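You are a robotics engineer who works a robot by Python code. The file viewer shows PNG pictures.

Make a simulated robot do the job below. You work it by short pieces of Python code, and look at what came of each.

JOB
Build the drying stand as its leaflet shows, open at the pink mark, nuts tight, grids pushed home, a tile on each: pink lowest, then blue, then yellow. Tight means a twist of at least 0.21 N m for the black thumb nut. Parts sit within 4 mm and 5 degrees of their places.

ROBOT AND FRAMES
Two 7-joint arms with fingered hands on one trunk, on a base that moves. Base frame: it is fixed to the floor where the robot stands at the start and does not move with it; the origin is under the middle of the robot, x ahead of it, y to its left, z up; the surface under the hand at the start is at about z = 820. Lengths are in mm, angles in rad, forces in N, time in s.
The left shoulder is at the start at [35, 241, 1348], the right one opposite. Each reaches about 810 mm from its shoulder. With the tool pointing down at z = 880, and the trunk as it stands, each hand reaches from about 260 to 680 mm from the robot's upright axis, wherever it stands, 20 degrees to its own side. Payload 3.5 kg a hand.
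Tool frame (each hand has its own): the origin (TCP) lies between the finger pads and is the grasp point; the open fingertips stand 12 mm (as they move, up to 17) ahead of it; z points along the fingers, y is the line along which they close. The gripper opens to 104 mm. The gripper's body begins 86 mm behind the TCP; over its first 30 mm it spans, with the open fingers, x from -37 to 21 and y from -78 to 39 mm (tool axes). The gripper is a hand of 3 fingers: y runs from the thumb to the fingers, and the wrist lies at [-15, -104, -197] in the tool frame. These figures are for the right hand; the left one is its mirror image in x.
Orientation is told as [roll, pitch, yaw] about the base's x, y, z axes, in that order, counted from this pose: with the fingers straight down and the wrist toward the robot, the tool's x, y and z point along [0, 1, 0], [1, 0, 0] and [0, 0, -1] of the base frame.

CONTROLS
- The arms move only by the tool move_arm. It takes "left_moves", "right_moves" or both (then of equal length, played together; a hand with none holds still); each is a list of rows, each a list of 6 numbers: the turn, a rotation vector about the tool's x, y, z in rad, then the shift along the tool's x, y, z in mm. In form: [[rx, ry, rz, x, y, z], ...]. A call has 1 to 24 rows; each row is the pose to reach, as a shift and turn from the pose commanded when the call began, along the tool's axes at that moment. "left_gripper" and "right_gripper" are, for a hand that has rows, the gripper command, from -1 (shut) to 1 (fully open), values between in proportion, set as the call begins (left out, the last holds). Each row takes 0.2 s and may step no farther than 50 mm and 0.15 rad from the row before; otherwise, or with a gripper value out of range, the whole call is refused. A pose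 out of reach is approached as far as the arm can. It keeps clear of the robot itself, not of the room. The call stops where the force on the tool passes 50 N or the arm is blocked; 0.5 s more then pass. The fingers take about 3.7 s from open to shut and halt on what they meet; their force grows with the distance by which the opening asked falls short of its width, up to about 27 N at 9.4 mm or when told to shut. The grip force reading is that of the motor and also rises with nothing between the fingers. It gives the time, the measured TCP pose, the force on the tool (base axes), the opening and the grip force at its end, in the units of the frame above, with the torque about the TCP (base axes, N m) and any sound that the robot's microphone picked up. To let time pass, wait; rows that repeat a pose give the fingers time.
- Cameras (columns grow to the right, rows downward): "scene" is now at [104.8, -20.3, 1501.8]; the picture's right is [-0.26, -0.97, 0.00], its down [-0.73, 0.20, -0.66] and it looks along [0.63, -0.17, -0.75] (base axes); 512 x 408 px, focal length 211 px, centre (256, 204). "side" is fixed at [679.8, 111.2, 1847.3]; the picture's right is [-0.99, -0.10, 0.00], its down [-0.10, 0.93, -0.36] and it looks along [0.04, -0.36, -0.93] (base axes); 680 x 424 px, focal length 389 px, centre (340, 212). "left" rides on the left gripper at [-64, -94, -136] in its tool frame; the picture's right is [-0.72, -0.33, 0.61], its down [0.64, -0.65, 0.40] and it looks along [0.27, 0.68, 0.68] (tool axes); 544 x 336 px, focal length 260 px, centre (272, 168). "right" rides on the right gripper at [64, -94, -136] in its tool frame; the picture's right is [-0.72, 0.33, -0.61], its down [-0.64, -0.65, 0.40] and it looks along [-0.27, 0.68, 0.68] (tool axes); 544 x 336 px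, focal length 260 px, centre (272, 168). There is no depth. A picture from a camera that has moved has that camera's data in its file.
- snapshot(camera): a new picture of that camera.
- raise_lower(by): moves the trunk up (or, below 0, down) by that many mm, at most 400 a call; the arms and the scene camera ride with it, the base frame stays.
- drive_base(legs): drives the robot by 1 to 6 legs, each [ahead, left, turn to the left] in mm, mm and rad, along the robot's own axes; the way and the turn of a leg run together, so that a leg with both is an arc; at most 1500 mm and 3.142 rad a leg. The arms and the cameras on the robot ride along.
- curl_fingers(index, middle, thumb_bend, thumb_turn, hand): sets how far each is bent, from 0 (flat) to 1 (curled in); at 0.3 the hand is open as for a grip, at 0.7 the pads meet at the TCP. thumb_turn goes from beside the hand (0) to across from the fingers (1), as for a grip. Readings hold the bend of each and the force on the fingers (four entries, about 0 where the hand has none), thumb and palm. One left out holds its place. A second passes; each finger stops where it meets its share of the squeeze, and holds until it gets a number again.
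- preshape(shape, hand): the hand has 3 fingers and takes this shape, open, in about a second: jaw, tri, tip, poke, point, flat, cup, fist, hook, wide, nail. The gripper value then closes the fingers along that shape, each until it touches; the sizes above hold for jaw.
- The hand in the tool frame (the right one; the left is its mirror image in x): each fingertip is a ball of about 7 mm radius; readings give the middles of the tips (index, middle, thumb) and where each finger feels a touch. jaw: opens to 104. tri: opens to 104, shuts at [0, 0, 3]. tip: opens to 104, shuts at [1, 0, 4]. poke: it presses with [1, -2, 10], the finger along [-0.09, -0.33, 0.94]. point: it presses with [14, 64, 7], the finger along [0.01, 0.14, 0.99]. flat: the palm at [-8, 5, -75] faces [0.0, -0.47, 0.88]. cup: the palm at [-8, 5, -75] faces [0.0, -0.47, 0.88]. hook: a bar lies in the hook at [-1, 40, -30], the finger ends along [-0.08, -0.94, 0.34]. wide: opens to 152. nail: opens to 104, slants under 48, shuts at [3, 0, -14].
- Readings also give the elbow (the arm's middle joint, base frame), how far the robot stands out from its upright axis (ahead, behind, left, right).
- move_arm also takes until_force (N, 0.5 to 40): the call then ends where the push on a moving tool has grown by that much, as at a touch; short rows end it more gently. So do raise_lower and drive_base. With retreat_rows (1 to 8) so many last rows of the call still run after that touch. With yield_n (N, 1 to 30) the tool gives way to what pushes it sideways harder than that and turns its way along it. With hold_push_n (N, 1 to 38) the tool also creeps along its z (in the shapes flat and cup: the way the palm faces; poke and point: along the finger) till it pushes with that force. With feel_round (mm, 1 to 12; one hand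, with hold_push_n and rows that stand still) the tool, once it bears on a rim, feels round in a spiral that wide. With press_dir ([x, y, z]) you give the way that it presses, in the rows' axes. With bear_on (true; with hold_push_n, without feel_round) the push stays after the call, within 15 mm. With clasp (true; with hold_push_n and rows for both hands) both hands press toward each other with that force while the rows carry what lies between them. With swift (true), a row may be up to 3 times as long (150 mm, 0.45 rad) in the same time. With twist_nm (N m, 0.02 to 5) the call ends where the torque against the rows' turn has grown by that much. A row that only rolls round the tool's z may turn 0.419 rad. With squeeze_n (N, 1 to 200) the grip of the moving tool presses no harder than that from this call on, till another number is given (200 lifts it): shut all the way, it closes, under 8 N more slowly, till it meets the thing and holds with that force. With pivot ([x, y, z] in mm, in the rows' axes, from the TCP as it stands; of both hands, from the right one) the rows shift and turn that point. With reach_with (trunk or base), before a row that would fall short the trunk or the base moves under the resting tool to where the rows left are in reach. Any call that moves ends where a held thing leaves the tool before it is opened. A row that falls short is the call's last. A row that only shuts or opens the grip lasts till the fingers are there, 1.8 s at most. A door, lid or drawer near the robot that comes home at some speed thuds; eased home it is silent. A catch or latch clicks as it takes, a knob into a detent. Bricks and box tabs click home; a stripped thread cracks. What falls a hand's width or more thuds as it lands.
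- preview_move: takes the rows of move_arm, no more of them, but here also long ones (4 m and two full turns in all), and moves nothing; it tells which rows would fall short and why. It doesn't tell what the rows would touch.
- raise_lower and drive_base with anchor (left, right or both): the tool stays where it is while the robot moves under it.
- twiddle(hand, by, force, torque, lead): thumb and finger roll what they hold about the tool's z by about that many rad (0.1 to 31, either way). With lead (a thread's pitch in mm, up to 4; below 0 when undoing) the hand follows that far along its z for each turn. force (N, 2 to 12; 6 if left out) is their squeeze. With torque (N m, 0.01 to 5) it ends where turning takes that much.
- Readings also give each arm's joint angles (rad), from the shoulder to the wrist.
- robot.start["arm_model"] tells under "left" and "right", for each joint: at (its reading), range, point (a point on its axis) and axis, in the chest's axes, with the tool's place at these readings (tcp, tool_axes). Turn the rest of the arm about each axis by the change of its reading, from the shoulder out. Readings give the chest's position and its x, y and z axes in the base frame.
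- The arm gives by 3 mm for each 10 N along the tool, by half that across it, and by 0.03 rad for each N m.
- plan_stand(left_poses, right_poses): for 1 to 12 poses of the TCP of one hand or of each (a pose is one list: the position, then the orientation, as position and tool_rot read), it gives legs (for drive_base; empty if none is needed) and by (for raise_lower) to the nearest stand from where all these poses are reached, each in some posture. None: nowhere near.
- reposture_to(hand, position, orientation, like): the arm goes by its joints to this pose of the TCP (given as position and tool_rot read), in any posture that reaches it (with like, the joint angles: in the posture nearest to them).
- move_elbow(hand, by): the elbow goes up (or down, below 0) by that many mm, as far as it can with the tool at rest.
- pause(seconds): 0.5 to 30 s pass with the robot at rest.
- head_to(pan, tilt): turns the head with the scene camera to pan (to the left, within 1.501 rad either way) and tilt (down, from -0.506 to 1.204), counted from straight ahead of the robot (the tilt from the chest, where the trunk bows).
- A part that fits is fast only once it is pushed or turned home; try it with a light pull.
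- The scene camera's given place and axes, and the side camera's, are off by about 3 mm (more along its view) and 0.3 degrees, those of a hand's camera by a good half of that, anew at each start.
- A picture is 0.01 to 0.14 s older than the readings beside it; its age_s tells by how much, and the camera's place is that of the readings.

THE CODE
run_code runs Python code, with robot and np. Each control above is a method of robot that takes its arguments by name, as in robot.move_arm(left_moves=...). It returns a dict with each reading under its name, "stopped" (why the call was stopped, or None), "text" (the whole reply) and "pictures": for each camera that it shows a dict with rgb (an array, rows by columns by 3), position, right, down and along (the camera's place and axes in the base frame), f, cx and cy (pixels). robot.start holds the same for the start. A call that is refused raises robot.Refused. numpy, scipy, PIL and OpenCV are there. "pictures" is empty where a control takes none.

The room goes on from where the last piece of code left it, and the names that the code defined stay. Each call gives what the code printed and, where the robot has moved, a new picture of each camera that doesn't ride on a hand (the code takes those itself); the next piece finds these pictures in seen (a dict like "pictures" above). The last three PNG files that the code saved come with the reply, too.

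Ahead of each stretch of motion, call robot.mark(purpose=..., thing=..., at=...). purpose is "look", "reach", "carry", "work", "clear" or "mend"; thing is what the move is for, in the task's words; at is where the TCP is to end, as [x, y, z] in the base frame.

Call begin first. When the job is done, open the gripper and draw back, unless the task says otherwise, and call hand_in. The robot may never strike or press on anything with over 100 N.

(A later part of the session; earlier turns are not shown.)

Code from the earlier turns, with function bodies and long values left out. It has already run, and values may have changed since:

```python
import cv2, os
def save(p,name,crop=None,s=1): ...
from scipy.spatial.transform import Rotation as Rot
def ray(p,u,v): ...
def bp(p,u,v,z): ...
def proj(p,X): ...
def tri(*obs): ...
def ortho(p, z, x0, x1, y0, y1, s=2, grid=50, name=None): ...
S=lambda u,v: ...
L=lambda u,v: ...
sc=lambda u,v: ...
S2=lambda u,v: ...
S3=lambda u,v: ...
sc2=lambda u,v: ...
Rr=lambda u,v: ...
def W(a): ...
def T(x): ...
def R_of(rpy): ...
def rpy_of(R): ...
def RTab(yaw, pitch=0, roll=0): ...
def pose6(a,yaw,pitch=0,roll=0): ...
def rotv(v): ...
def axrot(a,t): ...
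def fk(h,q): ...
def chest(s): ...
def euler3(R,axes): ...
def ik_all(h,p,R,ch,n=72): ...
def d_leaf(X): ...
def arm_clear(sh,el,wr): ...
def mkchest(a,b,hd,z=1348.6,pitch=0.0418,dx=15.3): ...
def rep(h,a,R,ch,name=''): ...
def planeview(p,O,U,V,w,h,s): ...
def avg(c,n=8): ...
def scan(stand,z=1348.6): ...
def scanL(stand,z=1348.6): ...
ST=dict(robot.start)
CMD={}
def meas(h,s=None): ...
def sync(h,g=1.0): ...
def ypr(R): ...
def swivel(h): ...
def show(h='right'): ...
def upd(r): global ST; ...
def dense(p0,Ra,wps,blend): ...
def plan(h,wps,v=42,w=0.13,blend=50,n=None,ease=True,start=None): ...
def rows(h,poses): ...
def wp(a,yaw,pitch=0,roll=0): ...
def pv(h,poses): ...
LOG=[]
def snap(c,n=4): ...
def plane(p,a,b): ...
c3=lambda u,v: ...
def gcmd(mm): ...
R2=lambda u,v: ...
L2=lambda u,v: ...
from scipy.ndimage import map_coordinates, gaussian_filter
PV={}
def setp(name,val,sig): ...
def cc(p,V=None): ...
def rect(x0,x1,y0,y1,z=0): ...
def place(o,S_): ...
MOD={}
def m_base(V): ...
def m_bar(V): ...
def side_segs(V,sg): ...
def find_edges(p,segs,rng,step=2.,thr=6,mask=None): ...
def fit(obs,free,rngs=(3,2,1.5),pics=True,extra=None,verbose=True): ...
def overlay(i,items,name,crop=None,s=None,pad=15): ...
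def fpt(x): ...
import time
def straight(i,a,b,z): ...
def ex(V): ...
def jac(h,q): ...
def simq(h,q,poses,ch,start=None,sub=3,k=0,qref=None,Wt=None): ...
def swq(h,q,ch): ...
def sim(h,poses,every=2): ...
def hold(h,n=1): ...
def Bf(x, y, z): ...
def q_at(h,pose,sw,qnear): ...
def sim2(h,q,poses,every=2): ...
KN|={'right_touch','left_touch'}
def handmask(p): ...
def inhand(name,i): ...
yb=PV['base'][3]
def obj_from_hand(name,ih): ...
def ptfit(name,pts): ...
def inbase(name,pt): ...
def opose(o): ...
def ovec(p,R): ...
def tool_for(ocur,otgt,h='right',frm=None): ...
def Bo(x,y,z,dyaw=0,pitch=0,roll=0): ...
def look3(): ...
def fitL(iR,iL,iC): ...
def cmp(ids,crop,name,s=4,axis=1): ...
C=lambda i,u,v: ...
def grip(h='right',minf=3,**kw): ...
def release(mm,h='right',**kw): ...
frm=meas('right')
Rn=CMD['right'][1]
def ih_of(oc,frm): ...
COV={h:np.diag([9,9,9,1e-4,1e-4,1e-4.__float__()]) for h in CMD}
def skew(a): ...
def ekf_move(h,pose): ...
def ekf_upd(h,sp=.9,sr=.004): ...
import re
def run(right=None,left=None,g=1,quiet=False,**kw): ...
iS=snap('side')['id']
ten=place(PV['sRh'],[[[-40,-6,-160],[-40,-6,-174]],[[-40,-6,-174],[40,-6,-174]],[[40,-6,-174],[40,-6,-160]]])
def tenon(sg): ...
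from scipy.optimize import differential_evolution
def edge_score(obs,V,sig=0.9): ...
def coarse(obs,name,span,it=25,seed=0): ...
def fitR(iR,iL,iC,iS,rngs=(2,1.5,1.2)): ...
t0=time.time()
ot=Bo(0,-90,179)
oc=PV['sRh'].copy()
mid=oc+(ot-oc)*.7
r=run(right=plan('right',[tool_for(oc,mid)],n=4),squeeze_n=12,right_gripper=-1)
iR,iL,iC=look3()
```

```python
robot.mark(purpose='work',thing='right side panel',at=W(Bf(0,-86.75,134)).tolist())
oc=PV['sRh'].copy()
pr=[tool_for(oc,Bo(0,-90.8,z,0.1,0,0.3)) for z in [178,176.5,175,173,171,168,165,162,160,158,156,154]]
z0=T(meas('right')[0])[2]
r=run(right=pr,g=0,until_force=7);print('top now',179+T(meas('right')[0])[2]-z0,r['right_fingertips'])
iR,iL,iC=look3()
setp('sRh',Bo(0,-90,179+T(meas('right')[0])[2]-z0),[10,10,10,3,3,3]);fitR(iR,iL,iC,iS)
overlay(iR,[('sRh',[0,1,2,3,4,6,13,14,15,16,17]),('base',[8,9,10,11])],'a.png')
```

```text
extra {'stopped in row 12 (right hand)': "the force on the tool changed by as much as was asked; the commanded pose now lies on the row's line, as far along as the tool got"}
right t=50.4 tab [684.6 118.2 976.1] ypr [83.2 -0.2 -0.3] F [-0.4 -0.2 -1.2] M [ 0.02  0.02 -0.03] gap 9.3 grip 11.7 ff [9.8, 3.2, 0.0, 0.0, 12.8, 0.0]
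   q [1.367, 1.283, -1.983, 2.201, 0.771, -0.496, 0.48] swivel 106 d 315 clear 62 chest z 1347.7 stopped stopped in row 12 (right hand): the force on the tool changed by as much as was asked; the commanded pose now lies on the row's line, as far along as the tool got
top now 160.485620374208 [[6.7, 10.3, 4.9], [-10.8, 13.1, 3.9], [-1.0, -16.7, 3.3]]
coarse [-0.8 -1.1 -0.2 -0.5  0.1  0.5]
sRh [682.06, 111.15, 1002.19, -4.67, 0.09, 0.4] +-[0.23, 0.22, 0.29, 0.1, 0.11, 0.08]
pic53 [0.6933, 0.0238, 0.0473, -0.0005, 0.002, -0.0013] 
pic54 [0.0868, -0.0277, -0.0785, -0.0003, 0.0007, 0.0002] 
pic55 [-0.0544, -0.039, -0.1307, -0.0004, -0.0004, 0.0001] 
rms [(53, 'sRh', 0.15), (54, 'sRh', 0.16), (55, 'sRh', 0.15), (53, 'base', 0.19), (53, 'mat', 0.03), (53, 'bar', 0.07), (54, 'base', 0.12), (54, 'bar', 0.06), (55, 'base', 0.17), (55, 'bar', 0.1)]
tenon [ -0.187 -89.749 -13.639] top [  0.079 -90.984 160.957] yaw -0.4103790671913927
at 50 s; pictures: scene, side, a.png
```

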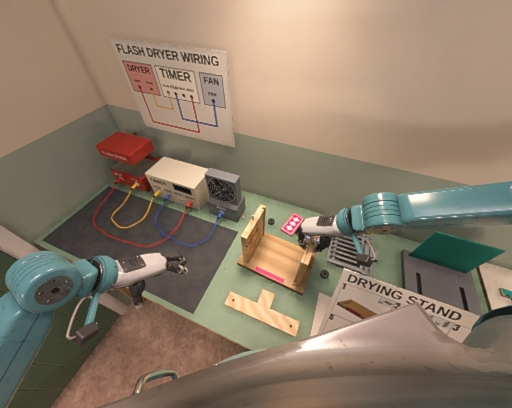

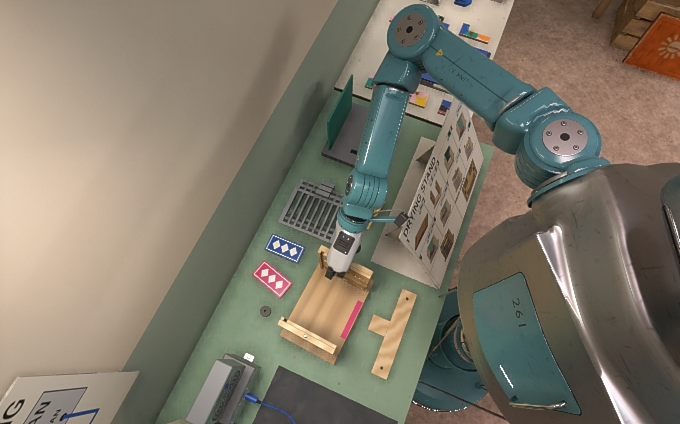

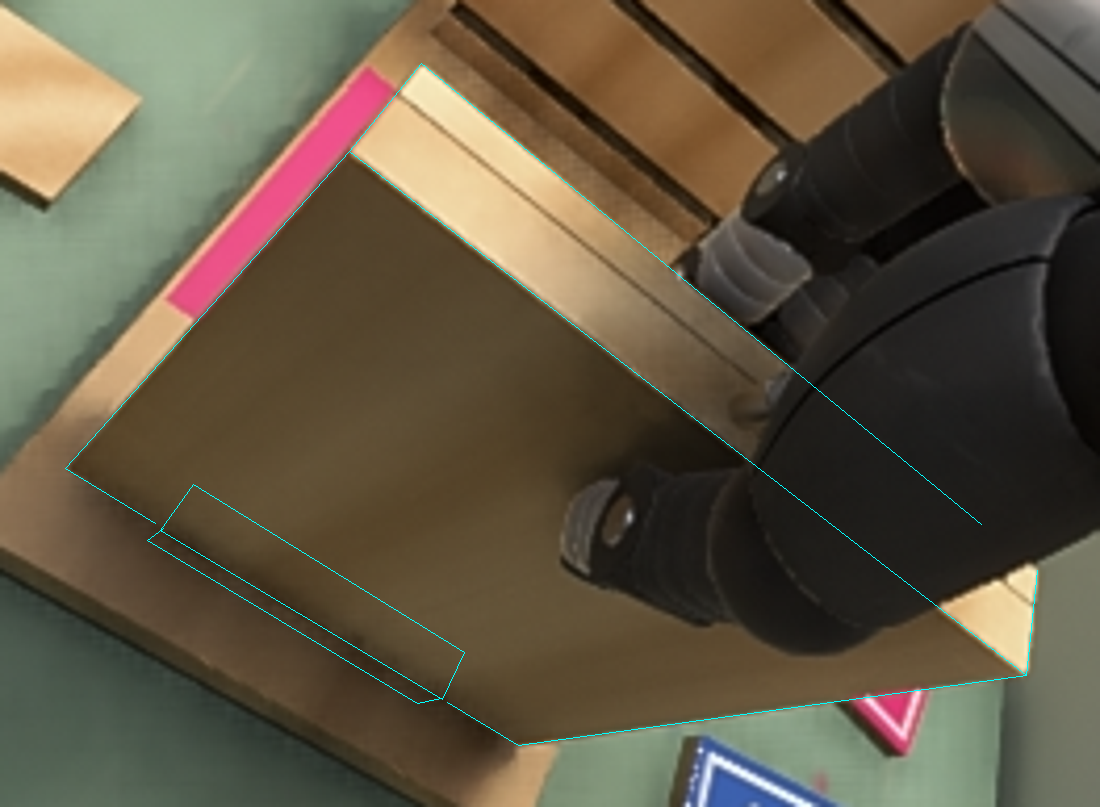

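```python
KN|={k for k in ST if k.startswith('stopped in')}
robot.mark(purpose='clear',thing='right side panel',at=W([685,118,1060]).tolist())
r=release(36)
iS=snap('side')['id'];iC=snap('scene')['id']
setp('back_d',[166,6,160],[3,1.5,3])
def back_segs(V):
    w,t,H=V['back_d'];w/=2;t/=2
    return [[[-t,-w,0],[-t,w,0]],[[t,-w,0],[t,w,0]],[[-t,w,0],[-t,w,-H+16]],[[-t,-w,0],[-t,-w,-H+16]],[[t,w,0],[t,w,-H+16]],[[t,-w,0],[t,-w,-H+16]],[[-t,-w,-H],[-t,w,-H]],[[-t,w,-H+16],[-t,w,-H]],[[-t,-w,-H+16],[-t,-w,-H]]]
    #0 top front,1 top back,2 front left,3 front right,4 back left,5 back right,6 bottom front
MOD['back']=lambda V:place(V['back'],back_segs(V))
setp('back',[870,-296,984,0,0,0],[10,10,10,3,2,1])
ob=[(iS,'back',[0,1,3,4]),(iC,'back',[0,1,3,4]),(7,'back',[0,1]),(35,'back',[5])]
coarse(ob,'back',[5,5,8,1,2,.3]);fit(ob,['back','back_d'],pics=False,rngs=(1.5,1.2))
overlay(iS,['back'],'a.png');overlay(iC,['back'],'b.png');overlay(35,['back'],'c.png')
```

```text
right t=51.7 tab [684.2 117.8 974.7] ypr [83.2 -0.2 -0.3] F [ 0.5 -0.5 -0.7] M [ 0.04 -0.02  0.03] gap 35.5 grip 0.1 ff [0.1, 0.0, 0.0, 0.0, 0.0, 0.0]
   q [1.361, 1.281, -1.981, 2.199, 0.766, -0.494, 0.483] swivel 106 d 315 clear 61 chest z 1347.7 stopped None
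coarse [-0.2  1.4 -2.7  0.9  1.3 -0.3]
back [870.07, -296.48, 980.77, -0.43, 0.23, -0.08] +-[0.45, 0.53, 0.78, 0.29, 0.35, 0.24]
back_d [163.12, 5.16, 160.0] +-[1.03, 0.59, 3.0]
rms [(56, 'back', 0.12), (57, 'back', 0.2), (7, 'back', 0.4), (35, 'back', 0.18)]
at 52 s; pictures: scene, side, a.png, b.png, c.png
```

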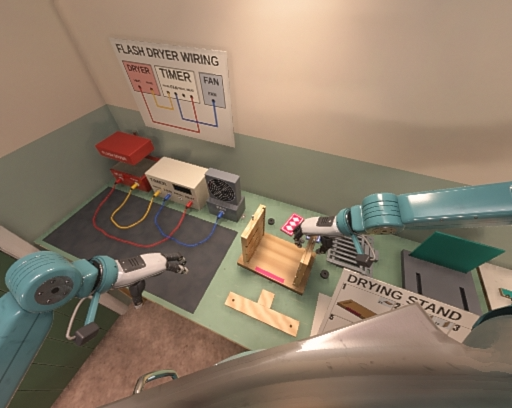

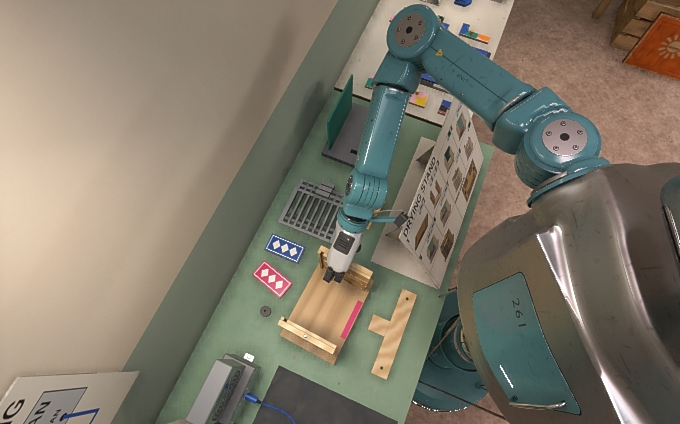

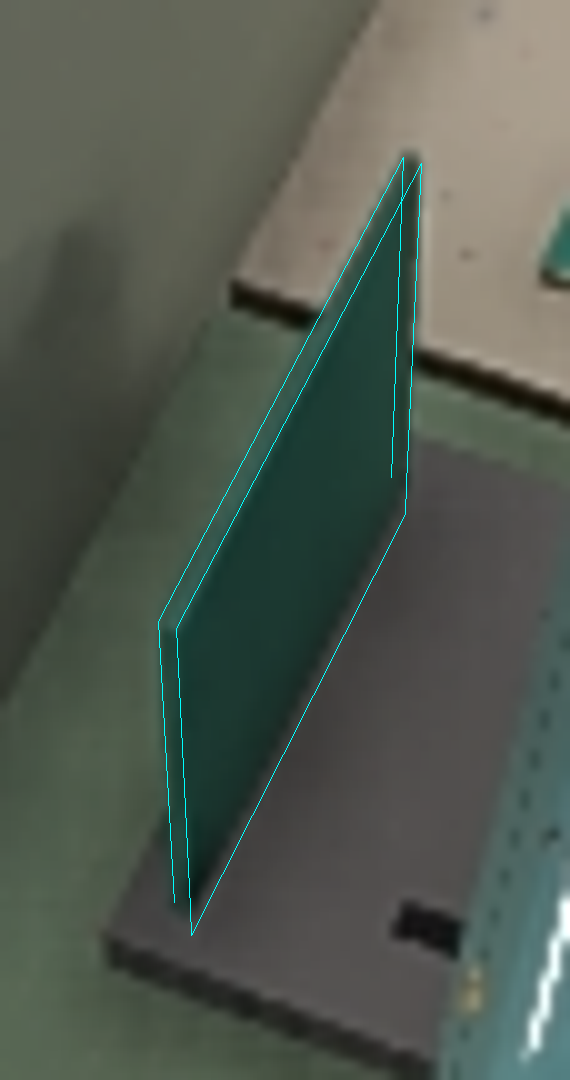

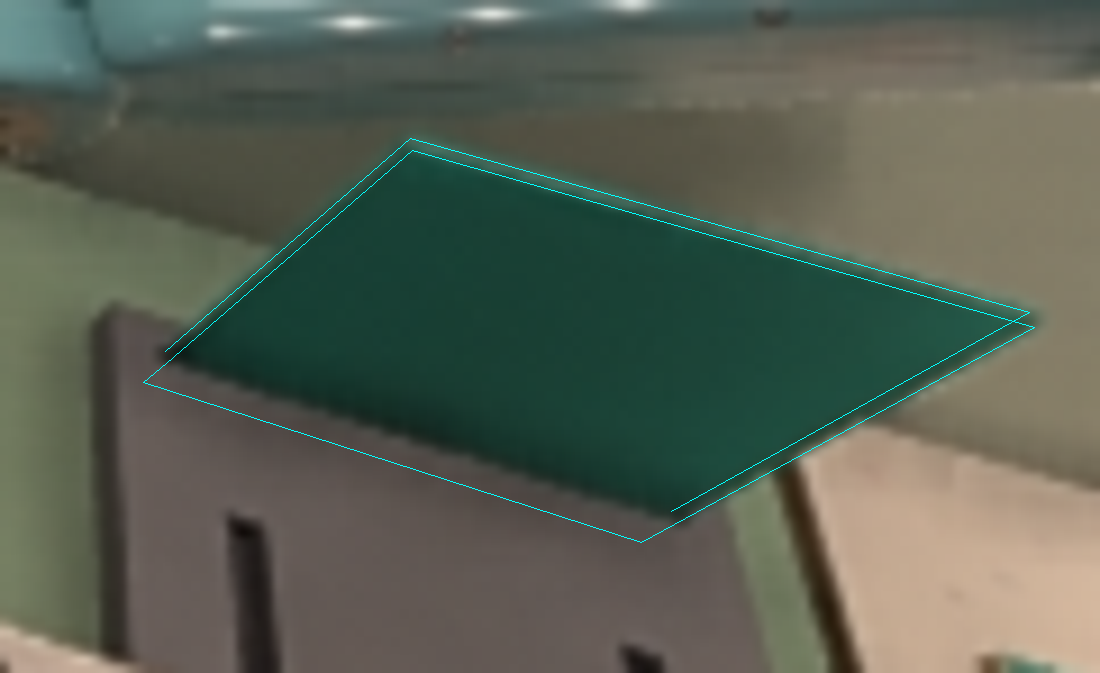

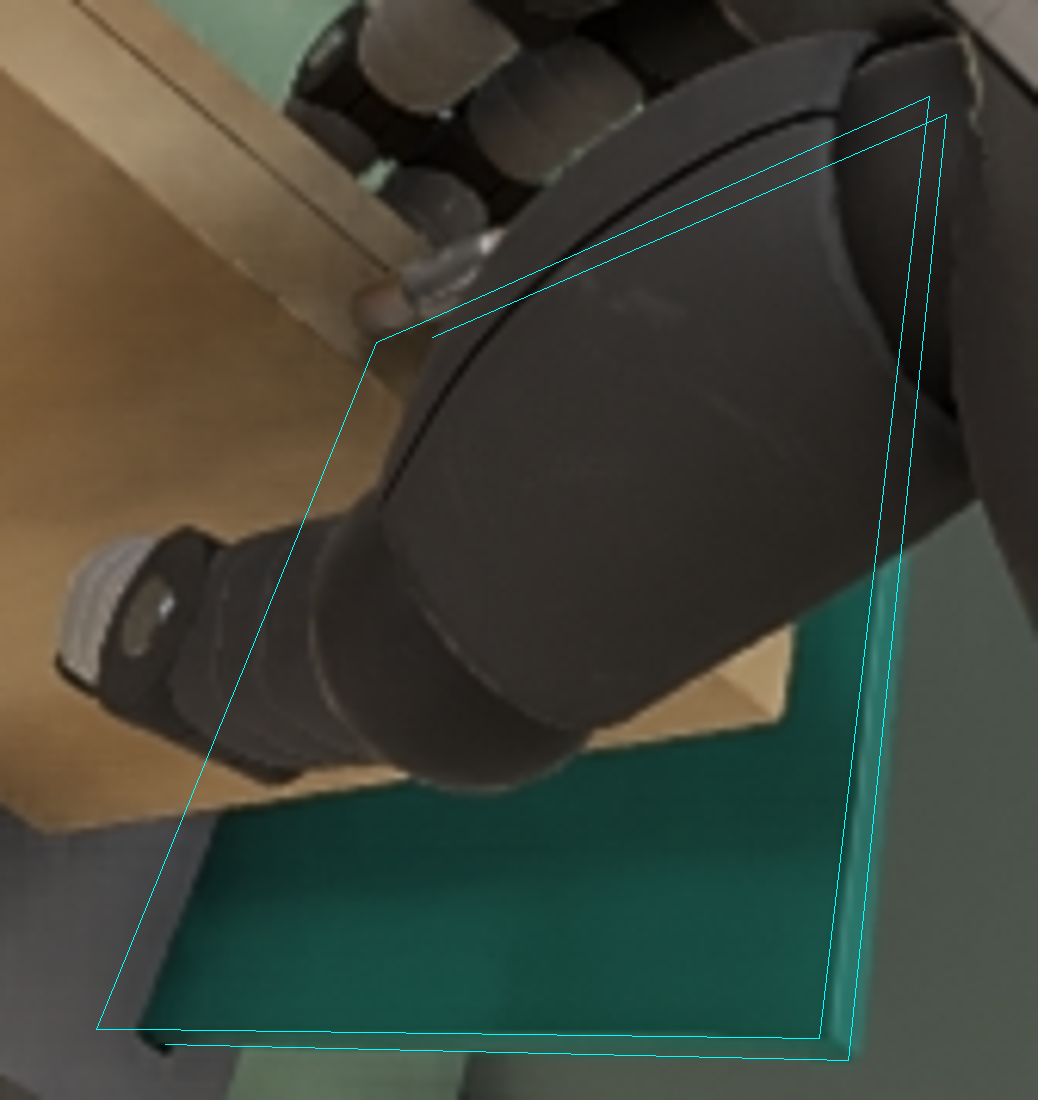

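```python
ekf_upd('right')
robot.mark(purpose='reach',thing='back panel',at=W([872,-296,957]).tolist())
p0=T(CMD['right'][0])
pr=plan('right',[(W(p0+[0,0,95]),CMD['right'][1]),wp([872,-296,1050],-0.2),wp([872,-296,957],-0.2)],blend=[30,40])
sim('right',pr);pv('right',pr)
```

```text
sim sw/d/clear/margin 104/303/77/0.27 98/271/137/0.14 97/269/139/0.13 98/283/140/0.19 98/310/143/0.30 98/345/150/0.44 98/387/153/0.46 104/430/132/0.50 111/450/103/0.25 [ 1.77  1.95 -2.32  1.57  0.99 -0.4   0.73]
17 rows: every row is in reach
at 52 s; pictures: scene, side
```

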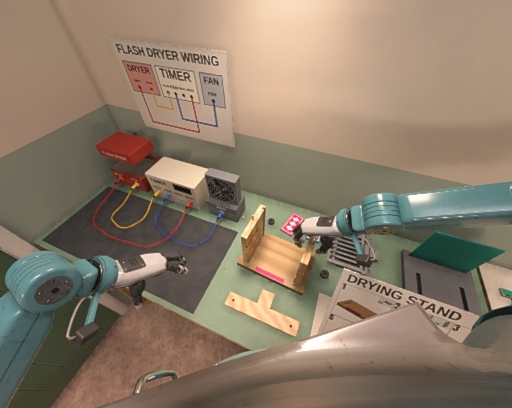

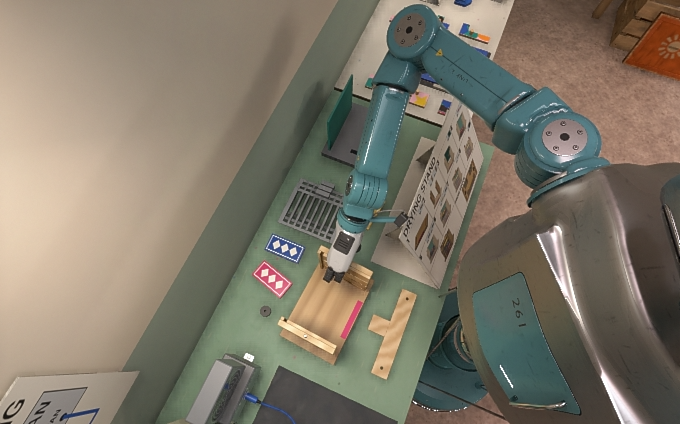

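```python
r=run(right=pr)
iR,iL,iC=look3();iS=snap('side')['id'];print(iR)
ob=[(iR,'back',[0,1,2,3]),(56,'back',[0,1,3,4]),(57,'back',[0,1,3,4]),(35,'back',[0,1,5])]
m=LOG[35]['mask'];m[:255]=1
fit(ob,['back','back_d'],rngs=(3,2,1.5,1.2))
overlay(iR,['back'],'a.png',crop=(0,0,544,336),s=2.5)
MOD['sLf']=lambda V:place(V['sLf'],side_segs(V,1));MOD['sRf']=lambda V:place(V['sRf'],side_segs(V,-1))
setp('sLf',Bo(0,90,160.6),[1,3,1,1,.3,1]);setp('sRf',Bo(0,-90,160.6),[1,3,1,1,.3,1])
overlay(iS,[('sLf',[0,1,2,3]),('sRf',[0,1,2,3]),('base',[0,1,2,3])],'b.png')
```

```text
off by [-0.441 -1.865 -1.691]
right t=55.5 tab [ 871.6 -297.9  955.3] ypr [-0.5  0.1  0.1] F [0.4 0.1 0.1] M [-0.02  0.02 -0.01] gap 35.4 grip 0.1 ff [0.0, 0.1, 0.0, 0.1, 0.0, 0.0]
   q [1.785, 1.951, -2.337, 1.56, 0.997, -0.389, 0.728] swivel 112 d 453 clear 103 chest z 1349.3 stopped None
58
back [869.19, -295.75, 983.43, -0.18, 0.24, 0.0] +-[0.36, 0.42, 0.59, 0.16, 0.22, 0.15]
back_d [165.26, 5.58, 160.0] +-[0.61, 0.18, 3.0]
pic35 [0.3707, 0.0347, -0.1347, -0.0001, 0.0008, -0.0002] 
pic57 [-0.0616, -0.0538, -0.0378, 0.0002, 0.0001, 0.0001] 
pic58 [-0.1242, -0.1954, 0.4434, 0.0009, -0.0002, 0.0] 
rms [(58, 'back', 0.09), (56, 'back', 0.12), (57, 'back', 0.3), (35, 'back', 0.14)]
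at 56 s; pictures: scene, side, a.png, b.png
```

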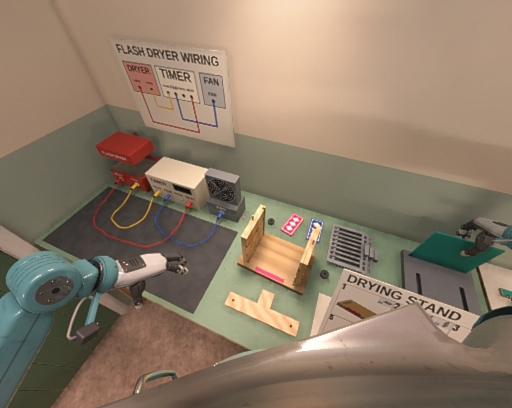

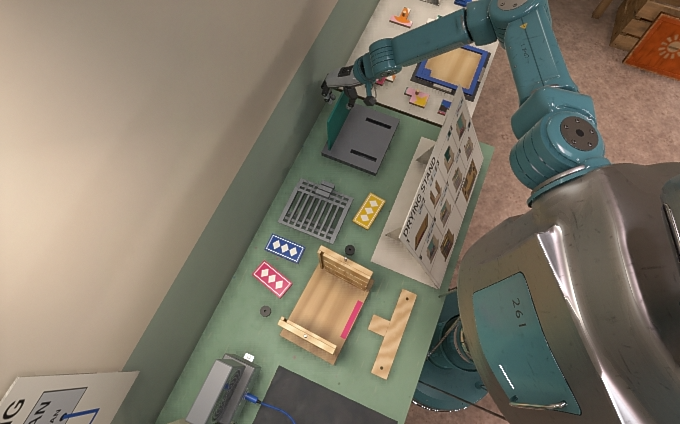

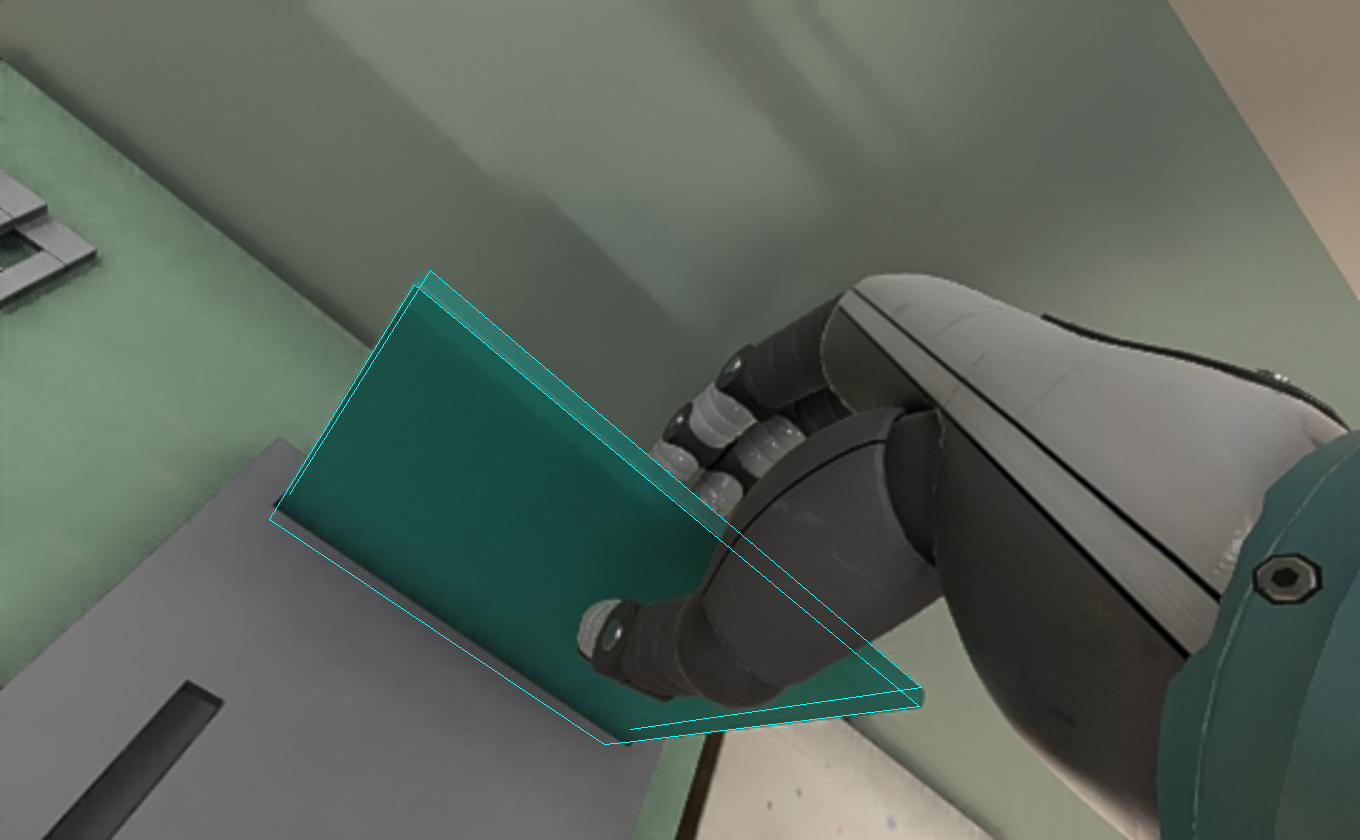

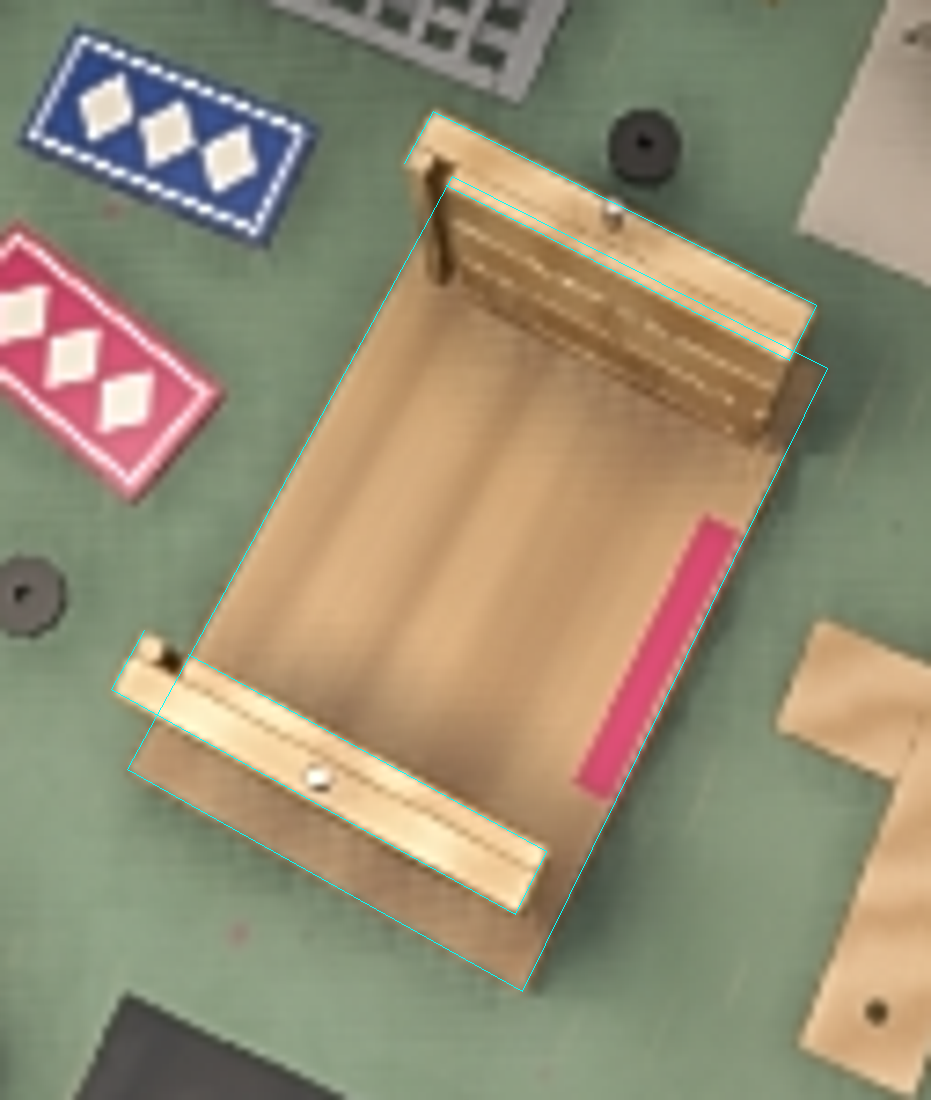

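```python
fit([(iS,'sLf',[0,1,2,3]),(iS,'sRf',[0,1,2,3]),(iC,'sLf',[0,1,2,3,4]),(iC,'sRf',[0,1,2,3]),(iL,'sLf',[0,1,2,3,4,5,6])],['sLf','sRf'],pics=False,rngs=(1.5,1.2))
print(inbase('sLf',[54,-6,0]),inbase('sRf',[54,6,0]))
r=run(right=[(CMD['right'][0]+W([-2.2,1.8,0]),CMD['right'][1])],right_gripper=-1,squeeze_n=12,g=0,quiet=True)
r=grip(squeeze_n=12)
iR=snap('right')['id'];handmask(LOG[iR])
setp('back_d',PV['back_d'],[.7,.3,3]);setp('back',PV['back'],[5,5,1.5,3,3,.5])
fit([(iR,'back',[0,1,2,3])],['back'],pics=False,rngs=(3,2,1.5,1.2))
oc=PV['back'].copy();frm=meas('right')
p0=T(CMD['right'][0]);Rn=CMD['right'][1]
pr=plan('right',[(W(p0+[0,0,20]),Rn)],v=10,ease=False)
pr+=plan('right',[(W(p0+[0,0,90]),Rn),wp([805,-10,1178],-3),tool_for(oc,Bo(54,0,160.6+160+40),frm=frm),tool_for(oc,Bo(54,0,160.6+160+10),frm=frm)],blend=[50,80,25],start=pr[-1],v=40)
sim('right',pr);pv('right',pr)
```

```text
sLf [695.31, 291.58, 1001.62, -3.81, -0.27, 0.05] +-[0.29, 0.17, 0.22, 0.16, 0.15, 0.16]
sRf [682.28, 112.34, 1001.59, -4.42, 0.05, -0.07] +-[0.34, 0.28, 0.77, 0.4, 0.28, 0.99]
rms [(61, 'sLf', 0.07), (61, 'sRf', 0.06), (60, 'sLf', 0.17), (60, 'sRf', 0.12), (59, 'sLf', 0.13)]
[ 53.935  84.355 160.641] [ 54.22  -83.929 160.304]
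right t=57.0 tab [ 869.6 -296.7  956.6] ypr [-0.4  0.1  0.1] F [-0.7 -0.3  0.6] M [ 0.01 -0.02 -0.04] gap 0.5 grip 8.1 ff [0.6, 1.5, 0.0, 0.0, 2.0, 0.1]
   q [1.785, 1.96, -2.33, 1.576, 0.983, -0.401, 0.733] swivel 111 d 450 clear 102 chest z 1349.4 stopped None
   tips [[6.2, 5.8, 3.8], [-11.3, 4.9, 5.1], [-0.1, -11.9, 3.0]] touch [[6.7, -1.4, 5.1], [-11.0, -1.1, 5.2], [-0.4, -6.4, 2.9]]
Traceback (most recent call last):
  File "code54", line 5, in <module>
    r=grip(squeeze_n=12)
  File "code45", line 8, in grip
    assert r[h+'_finger forces'][4]>minf,'no grip'
           ^^^^^^^^^^^^^^^^^^^^^^^^^^^^^
AssertionError: no grip
at 57 s; pictures: scene, side
```

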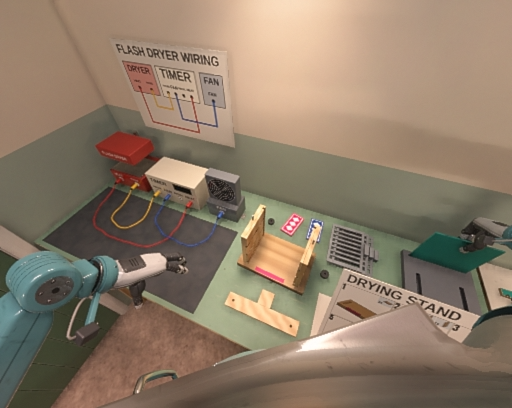

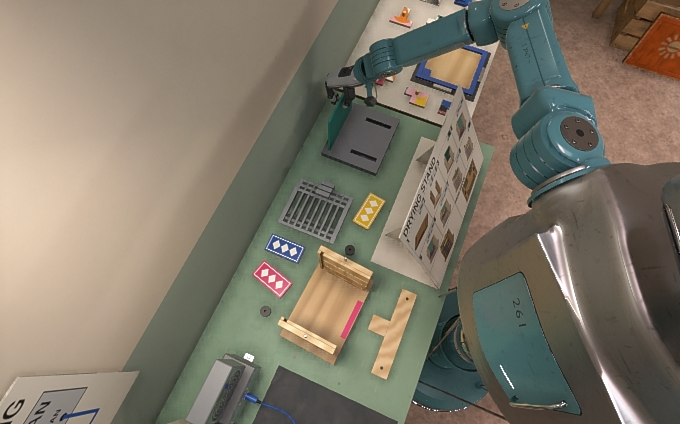

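```python
r=run(right=hold('right',2),g=0);print(r['right_fingertips'],r.get('right_touch'),r['right_bend'])
iR=snap('right')['id'];handmask(LOG[iR])
setp('back_d',PV['back_d'],[.7,.3,3]);setp('back',PV['back'],[5,5,1.5,3,3,.5])
fit([(iR,'back',[0,1,2,3])],['back'],pics=False,rngs=(3,2,1.5,1.2))
overlay(iR,['back'],'a.png')
```

```text
right t=57.7 tab [ 869.7 -296.3  956.3] ypr [-0.3  0.1  0.1] F [-0.6  0.9  0.1] M [ 0.01 -0.08  0.05] gap 0.6 grip 12.0 ff [6.3, 4.8, 0.0, 0.1, 10.9, 0.1]
   q [1.787, 1.96, -2.332, 1.576, 0.983, -0.4, 0.733] swivel 111 d 450 clear 102 chest z 1349.3 stopped None
[[5.8, 5.1, 4.6], [-11.3, 4.9, 5.1], [0.0, -11.3, 2.2]] [[4.9, 0.3, 4.7], [-11.2, -0.2, 5.0], [-0.3, -5.1, 2.8]] [0.71, 0.7, 0.67, 1.0]
back [865.88, -295.65, 985.07, 0.57, -0.13, -0.1] +-[0.6, 0.3, 0.91, 0.32, 0.36, 0.17]
rms [(62, 'back', 0.2)]
at 58 s; pictures: scene, side, a.png
```

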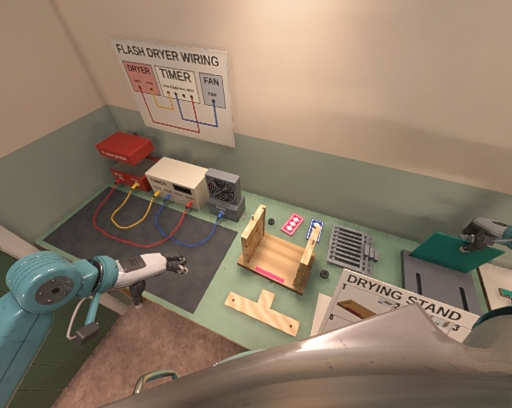

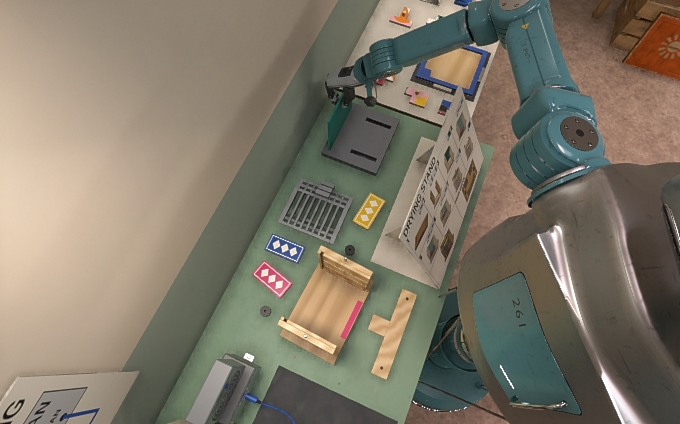

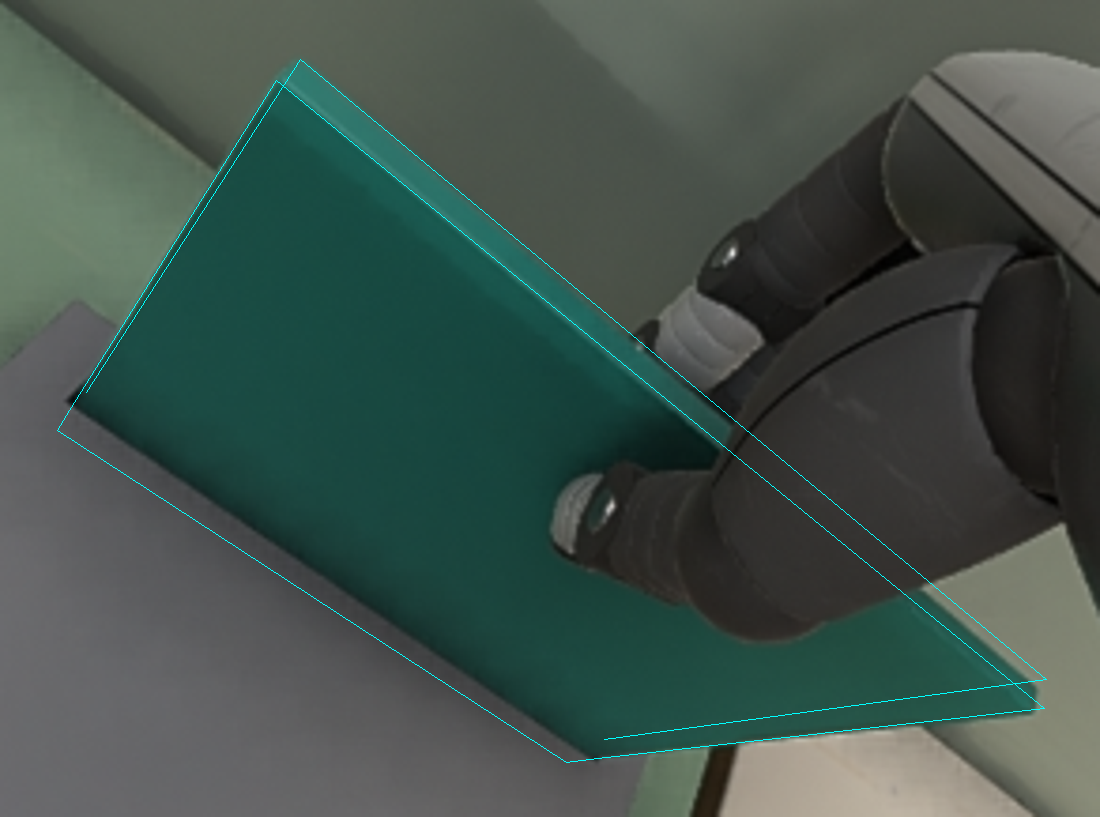

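```python
def grip(h='right',minf=3,**kw):
    for k in range(3):
        r=run(**{h:hold(h),h+'_gripper':-1},g=0,quiet=True,**kw)
        if r[h+'_finger forces'][4]>minf or (r[h+'_finger_gap']<1 and not r.get(h+'_touch')): break
    show(h);print('   tips',r[h+'_fingertips'],'touch',r.get(h+'_touch'))
    assert r[h+'_finger forces'][4]>minf,'no grip'
    return r
oc=np.array([867,-295.7,984,-0.2,-0.5,0]);frm=meas('right')
robot.mark(purpose='carry',thing='back panel',at=W(Bf(54,0,133)).tolist())
p0=T(CMD['right'][0]);Rn=CMD['right'][1]
pr=plan('right',[(W(p0+[0,0,20]),Rn)],v=10,ease=False)
pr+=plan('right',[(W(p0+[0,0,90]),Rn),wp([805,-10,1178],-3),tool_for(oc,Bo(54,0,160.6+160+40),frm=frm),tool_for(oc,Bo(54,0,160.6+160+11),frm=frm)],blend=[50,80,25],start=pr[-1],v=38)
qs=sim('right',pr);pv('right',pr)
assert min(swq('right',q,chest(ST))[2] for q in qs)>40
r=run(right=pr);print(r['right_fingertips'])
iR,iL,iC=look3();iS=snap('side')['id'];print(iR)
obj_from_hand('back',ih_of(oc,frm));print(PV['back'])
def groove(n,sg): return place(PV[n],rect(50.4,57.4,-6*sg,-12.5*sg))
GR=[groove('sLf',1),groove('sRf',-1)]
overlay(iR,['back']+GR,'a.png');overlay(iL,['back']+GR,'b.png');overlay(iC,['back']+GR,'c.png')
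```

```text
sim sw/d/clear/margin 108/441/112/0.34 101/418/144/0.50 94/367/166/0.48 90/321/182/0.34 87/287/180/0.20 86/269/188/0.13 88/268/214/0.13 92/284/224/0.19 94/316/226/0.18 95/331/220/0.20 [ 1.7   0.74 -1.69  2.13  1.04 -1.81  2.07]
20 rows: every row is in reach
  off by [-2.747  1.6    2.943]
right t=62.2 tab [ 742.3  198.7 1148. ] ypr [-4.1  0.5  0.1] F [-0.3 -0.2 -1.5] M [-0.01  0.04  0.  ] gap 1.0 grip 11.9 ff [6.4, 4.1, 0.0, 0.0, 10.5, 0.0]
   q [1.751, 0.731, -1.735, 2.135, 1.07, -1.784, 2.087] swivel 98 d 331 clear 225 chest z 1348.8 stopped None
[[5.8, 5.1, 4.6], [-11.2, 3.4, 4.8], [0.0, -11.3, 2.2]]
63
[ 739.769  199.454 1175.768   -4.02    -0.143    0.036]
at 62 s; pictures: scene, side, a.png, b.png, c.png
```

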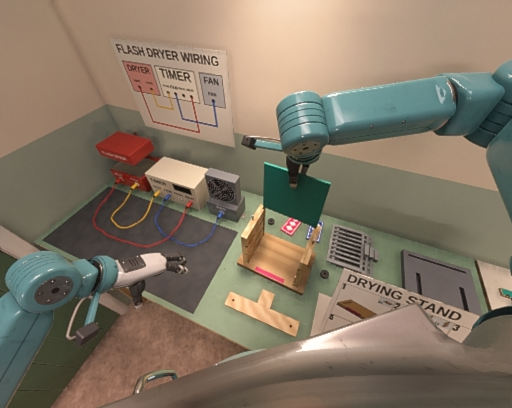

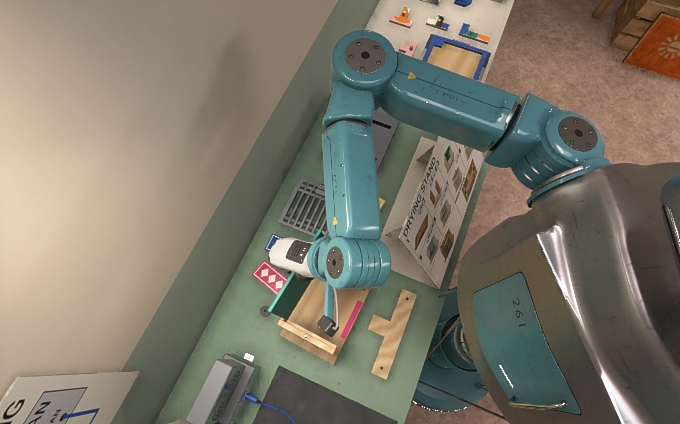

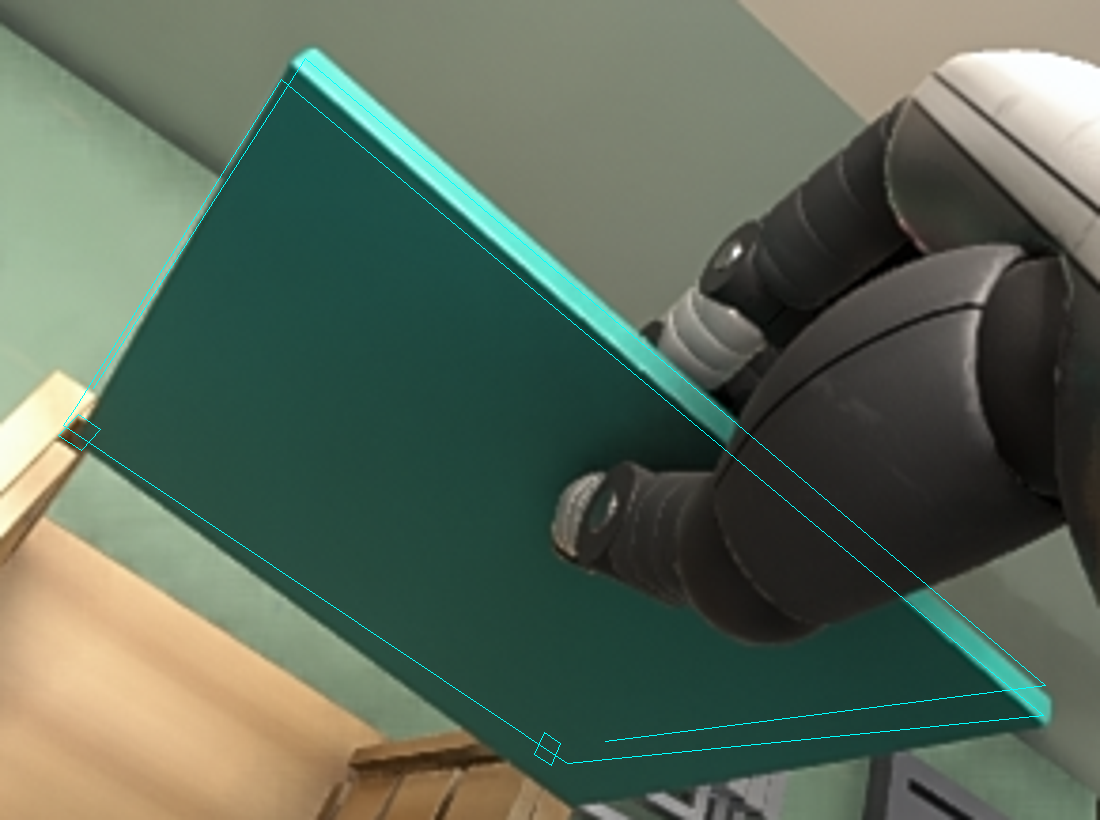

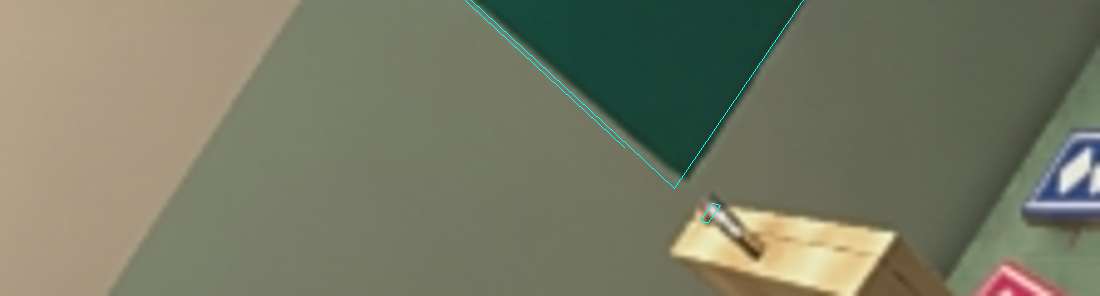

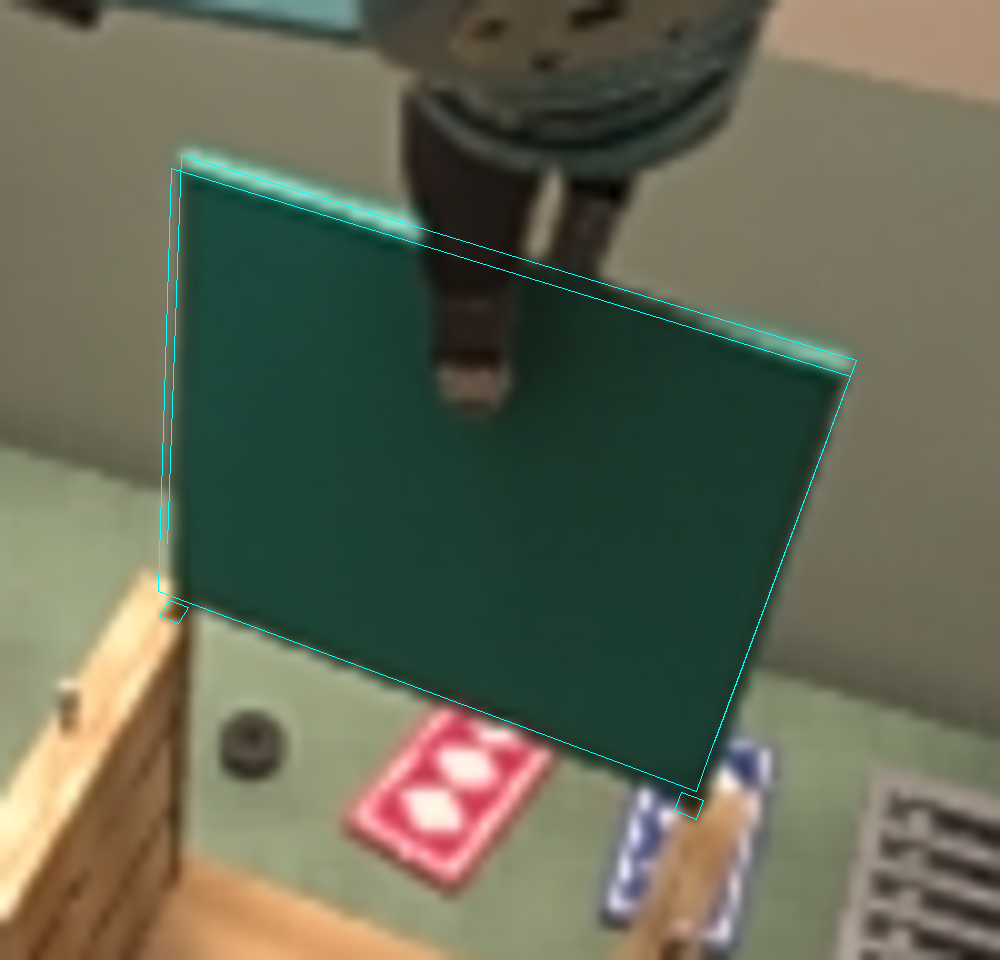

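```python
def fitB(iR,iL,iC,iS,span=[6,6,4,6,5,3],dims=False):
    ob=[(iR,'back',[0,1,2,3,6,7,8]),(iL,'back',[4,6]),(iC,'back',[0,2,3,6]),(iR,'sLf',[0,1,3]),(iR,'base',[2]),(iR,'sRf',[7,10]),(iL,'sLf',[0,1,2,3,4,5,6]),(iL,'bar',None),(iC,'sLf',[0,1,2,3]),(iC,'sRf',[0,1,2,3]),(iC,'bar',None)]
    coarse(ob,'back',span,it=35);fit(ob,['back']+(['back_d'] if dims else []),rngs=(2,1.5,1.2))
    w,t,H=PV['back_d'];print('BL',inbase('back',[0,w/2,-H]),'BR',inbase('back',[0,-w/2,-H]),'top',inbase('back',[0,0,0]))
    overlay(iR,['back']+GR,'a.png');overlay(iS,['back']+GR,'b.png');overlay(iC,['back']+GR,'c.png')
fitB(iR,iL,iC,iS,dims=True)
```

```text
coarse [ 0.9  1.4  0.1 -3.3  2.1 -2. ]
back [742.21, 200.71, 1174.91, -7.43, 2.38, -2.12] +-[0.45, 0.33, 0.54, 0.14, 0.15, 0.12]
back_d [165.44, 5.48, 158.15] +-[0.38, 0.19, 0.58]
pic63 [0.3534, -0.2641, 0.4284, 0.0013, 0.0004, 0.0004] 
pic64 [-0.0021, 0.0446, -0.2767, -0.0001, 0.0004, 0.0002] 
pic65 [-0.1009, -0.1464, -0.2439, -0.0003, -0.0004, -0.0002] 
rms [(63, 'back', 0.08), (64, 'back', 0.06), (65, 'back', 0.18), (63, 'sLf', 0.1), (63, 'base', 0.3), (63, 'sRf', 0.15), (64, 'sLf', 0.1), (64, 'bar', 0.06), (65, 'sLf', 0.18), (65, 'sRf', 0.27), (65, 'bar', 0.08)]
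BL [ 50.988  79.876 172.724] BR [ 42.097 -85.215 178.826] top [ 53.409   2.796 333.681]
at 62 s; pictures: a.png, b.png, c.png
```

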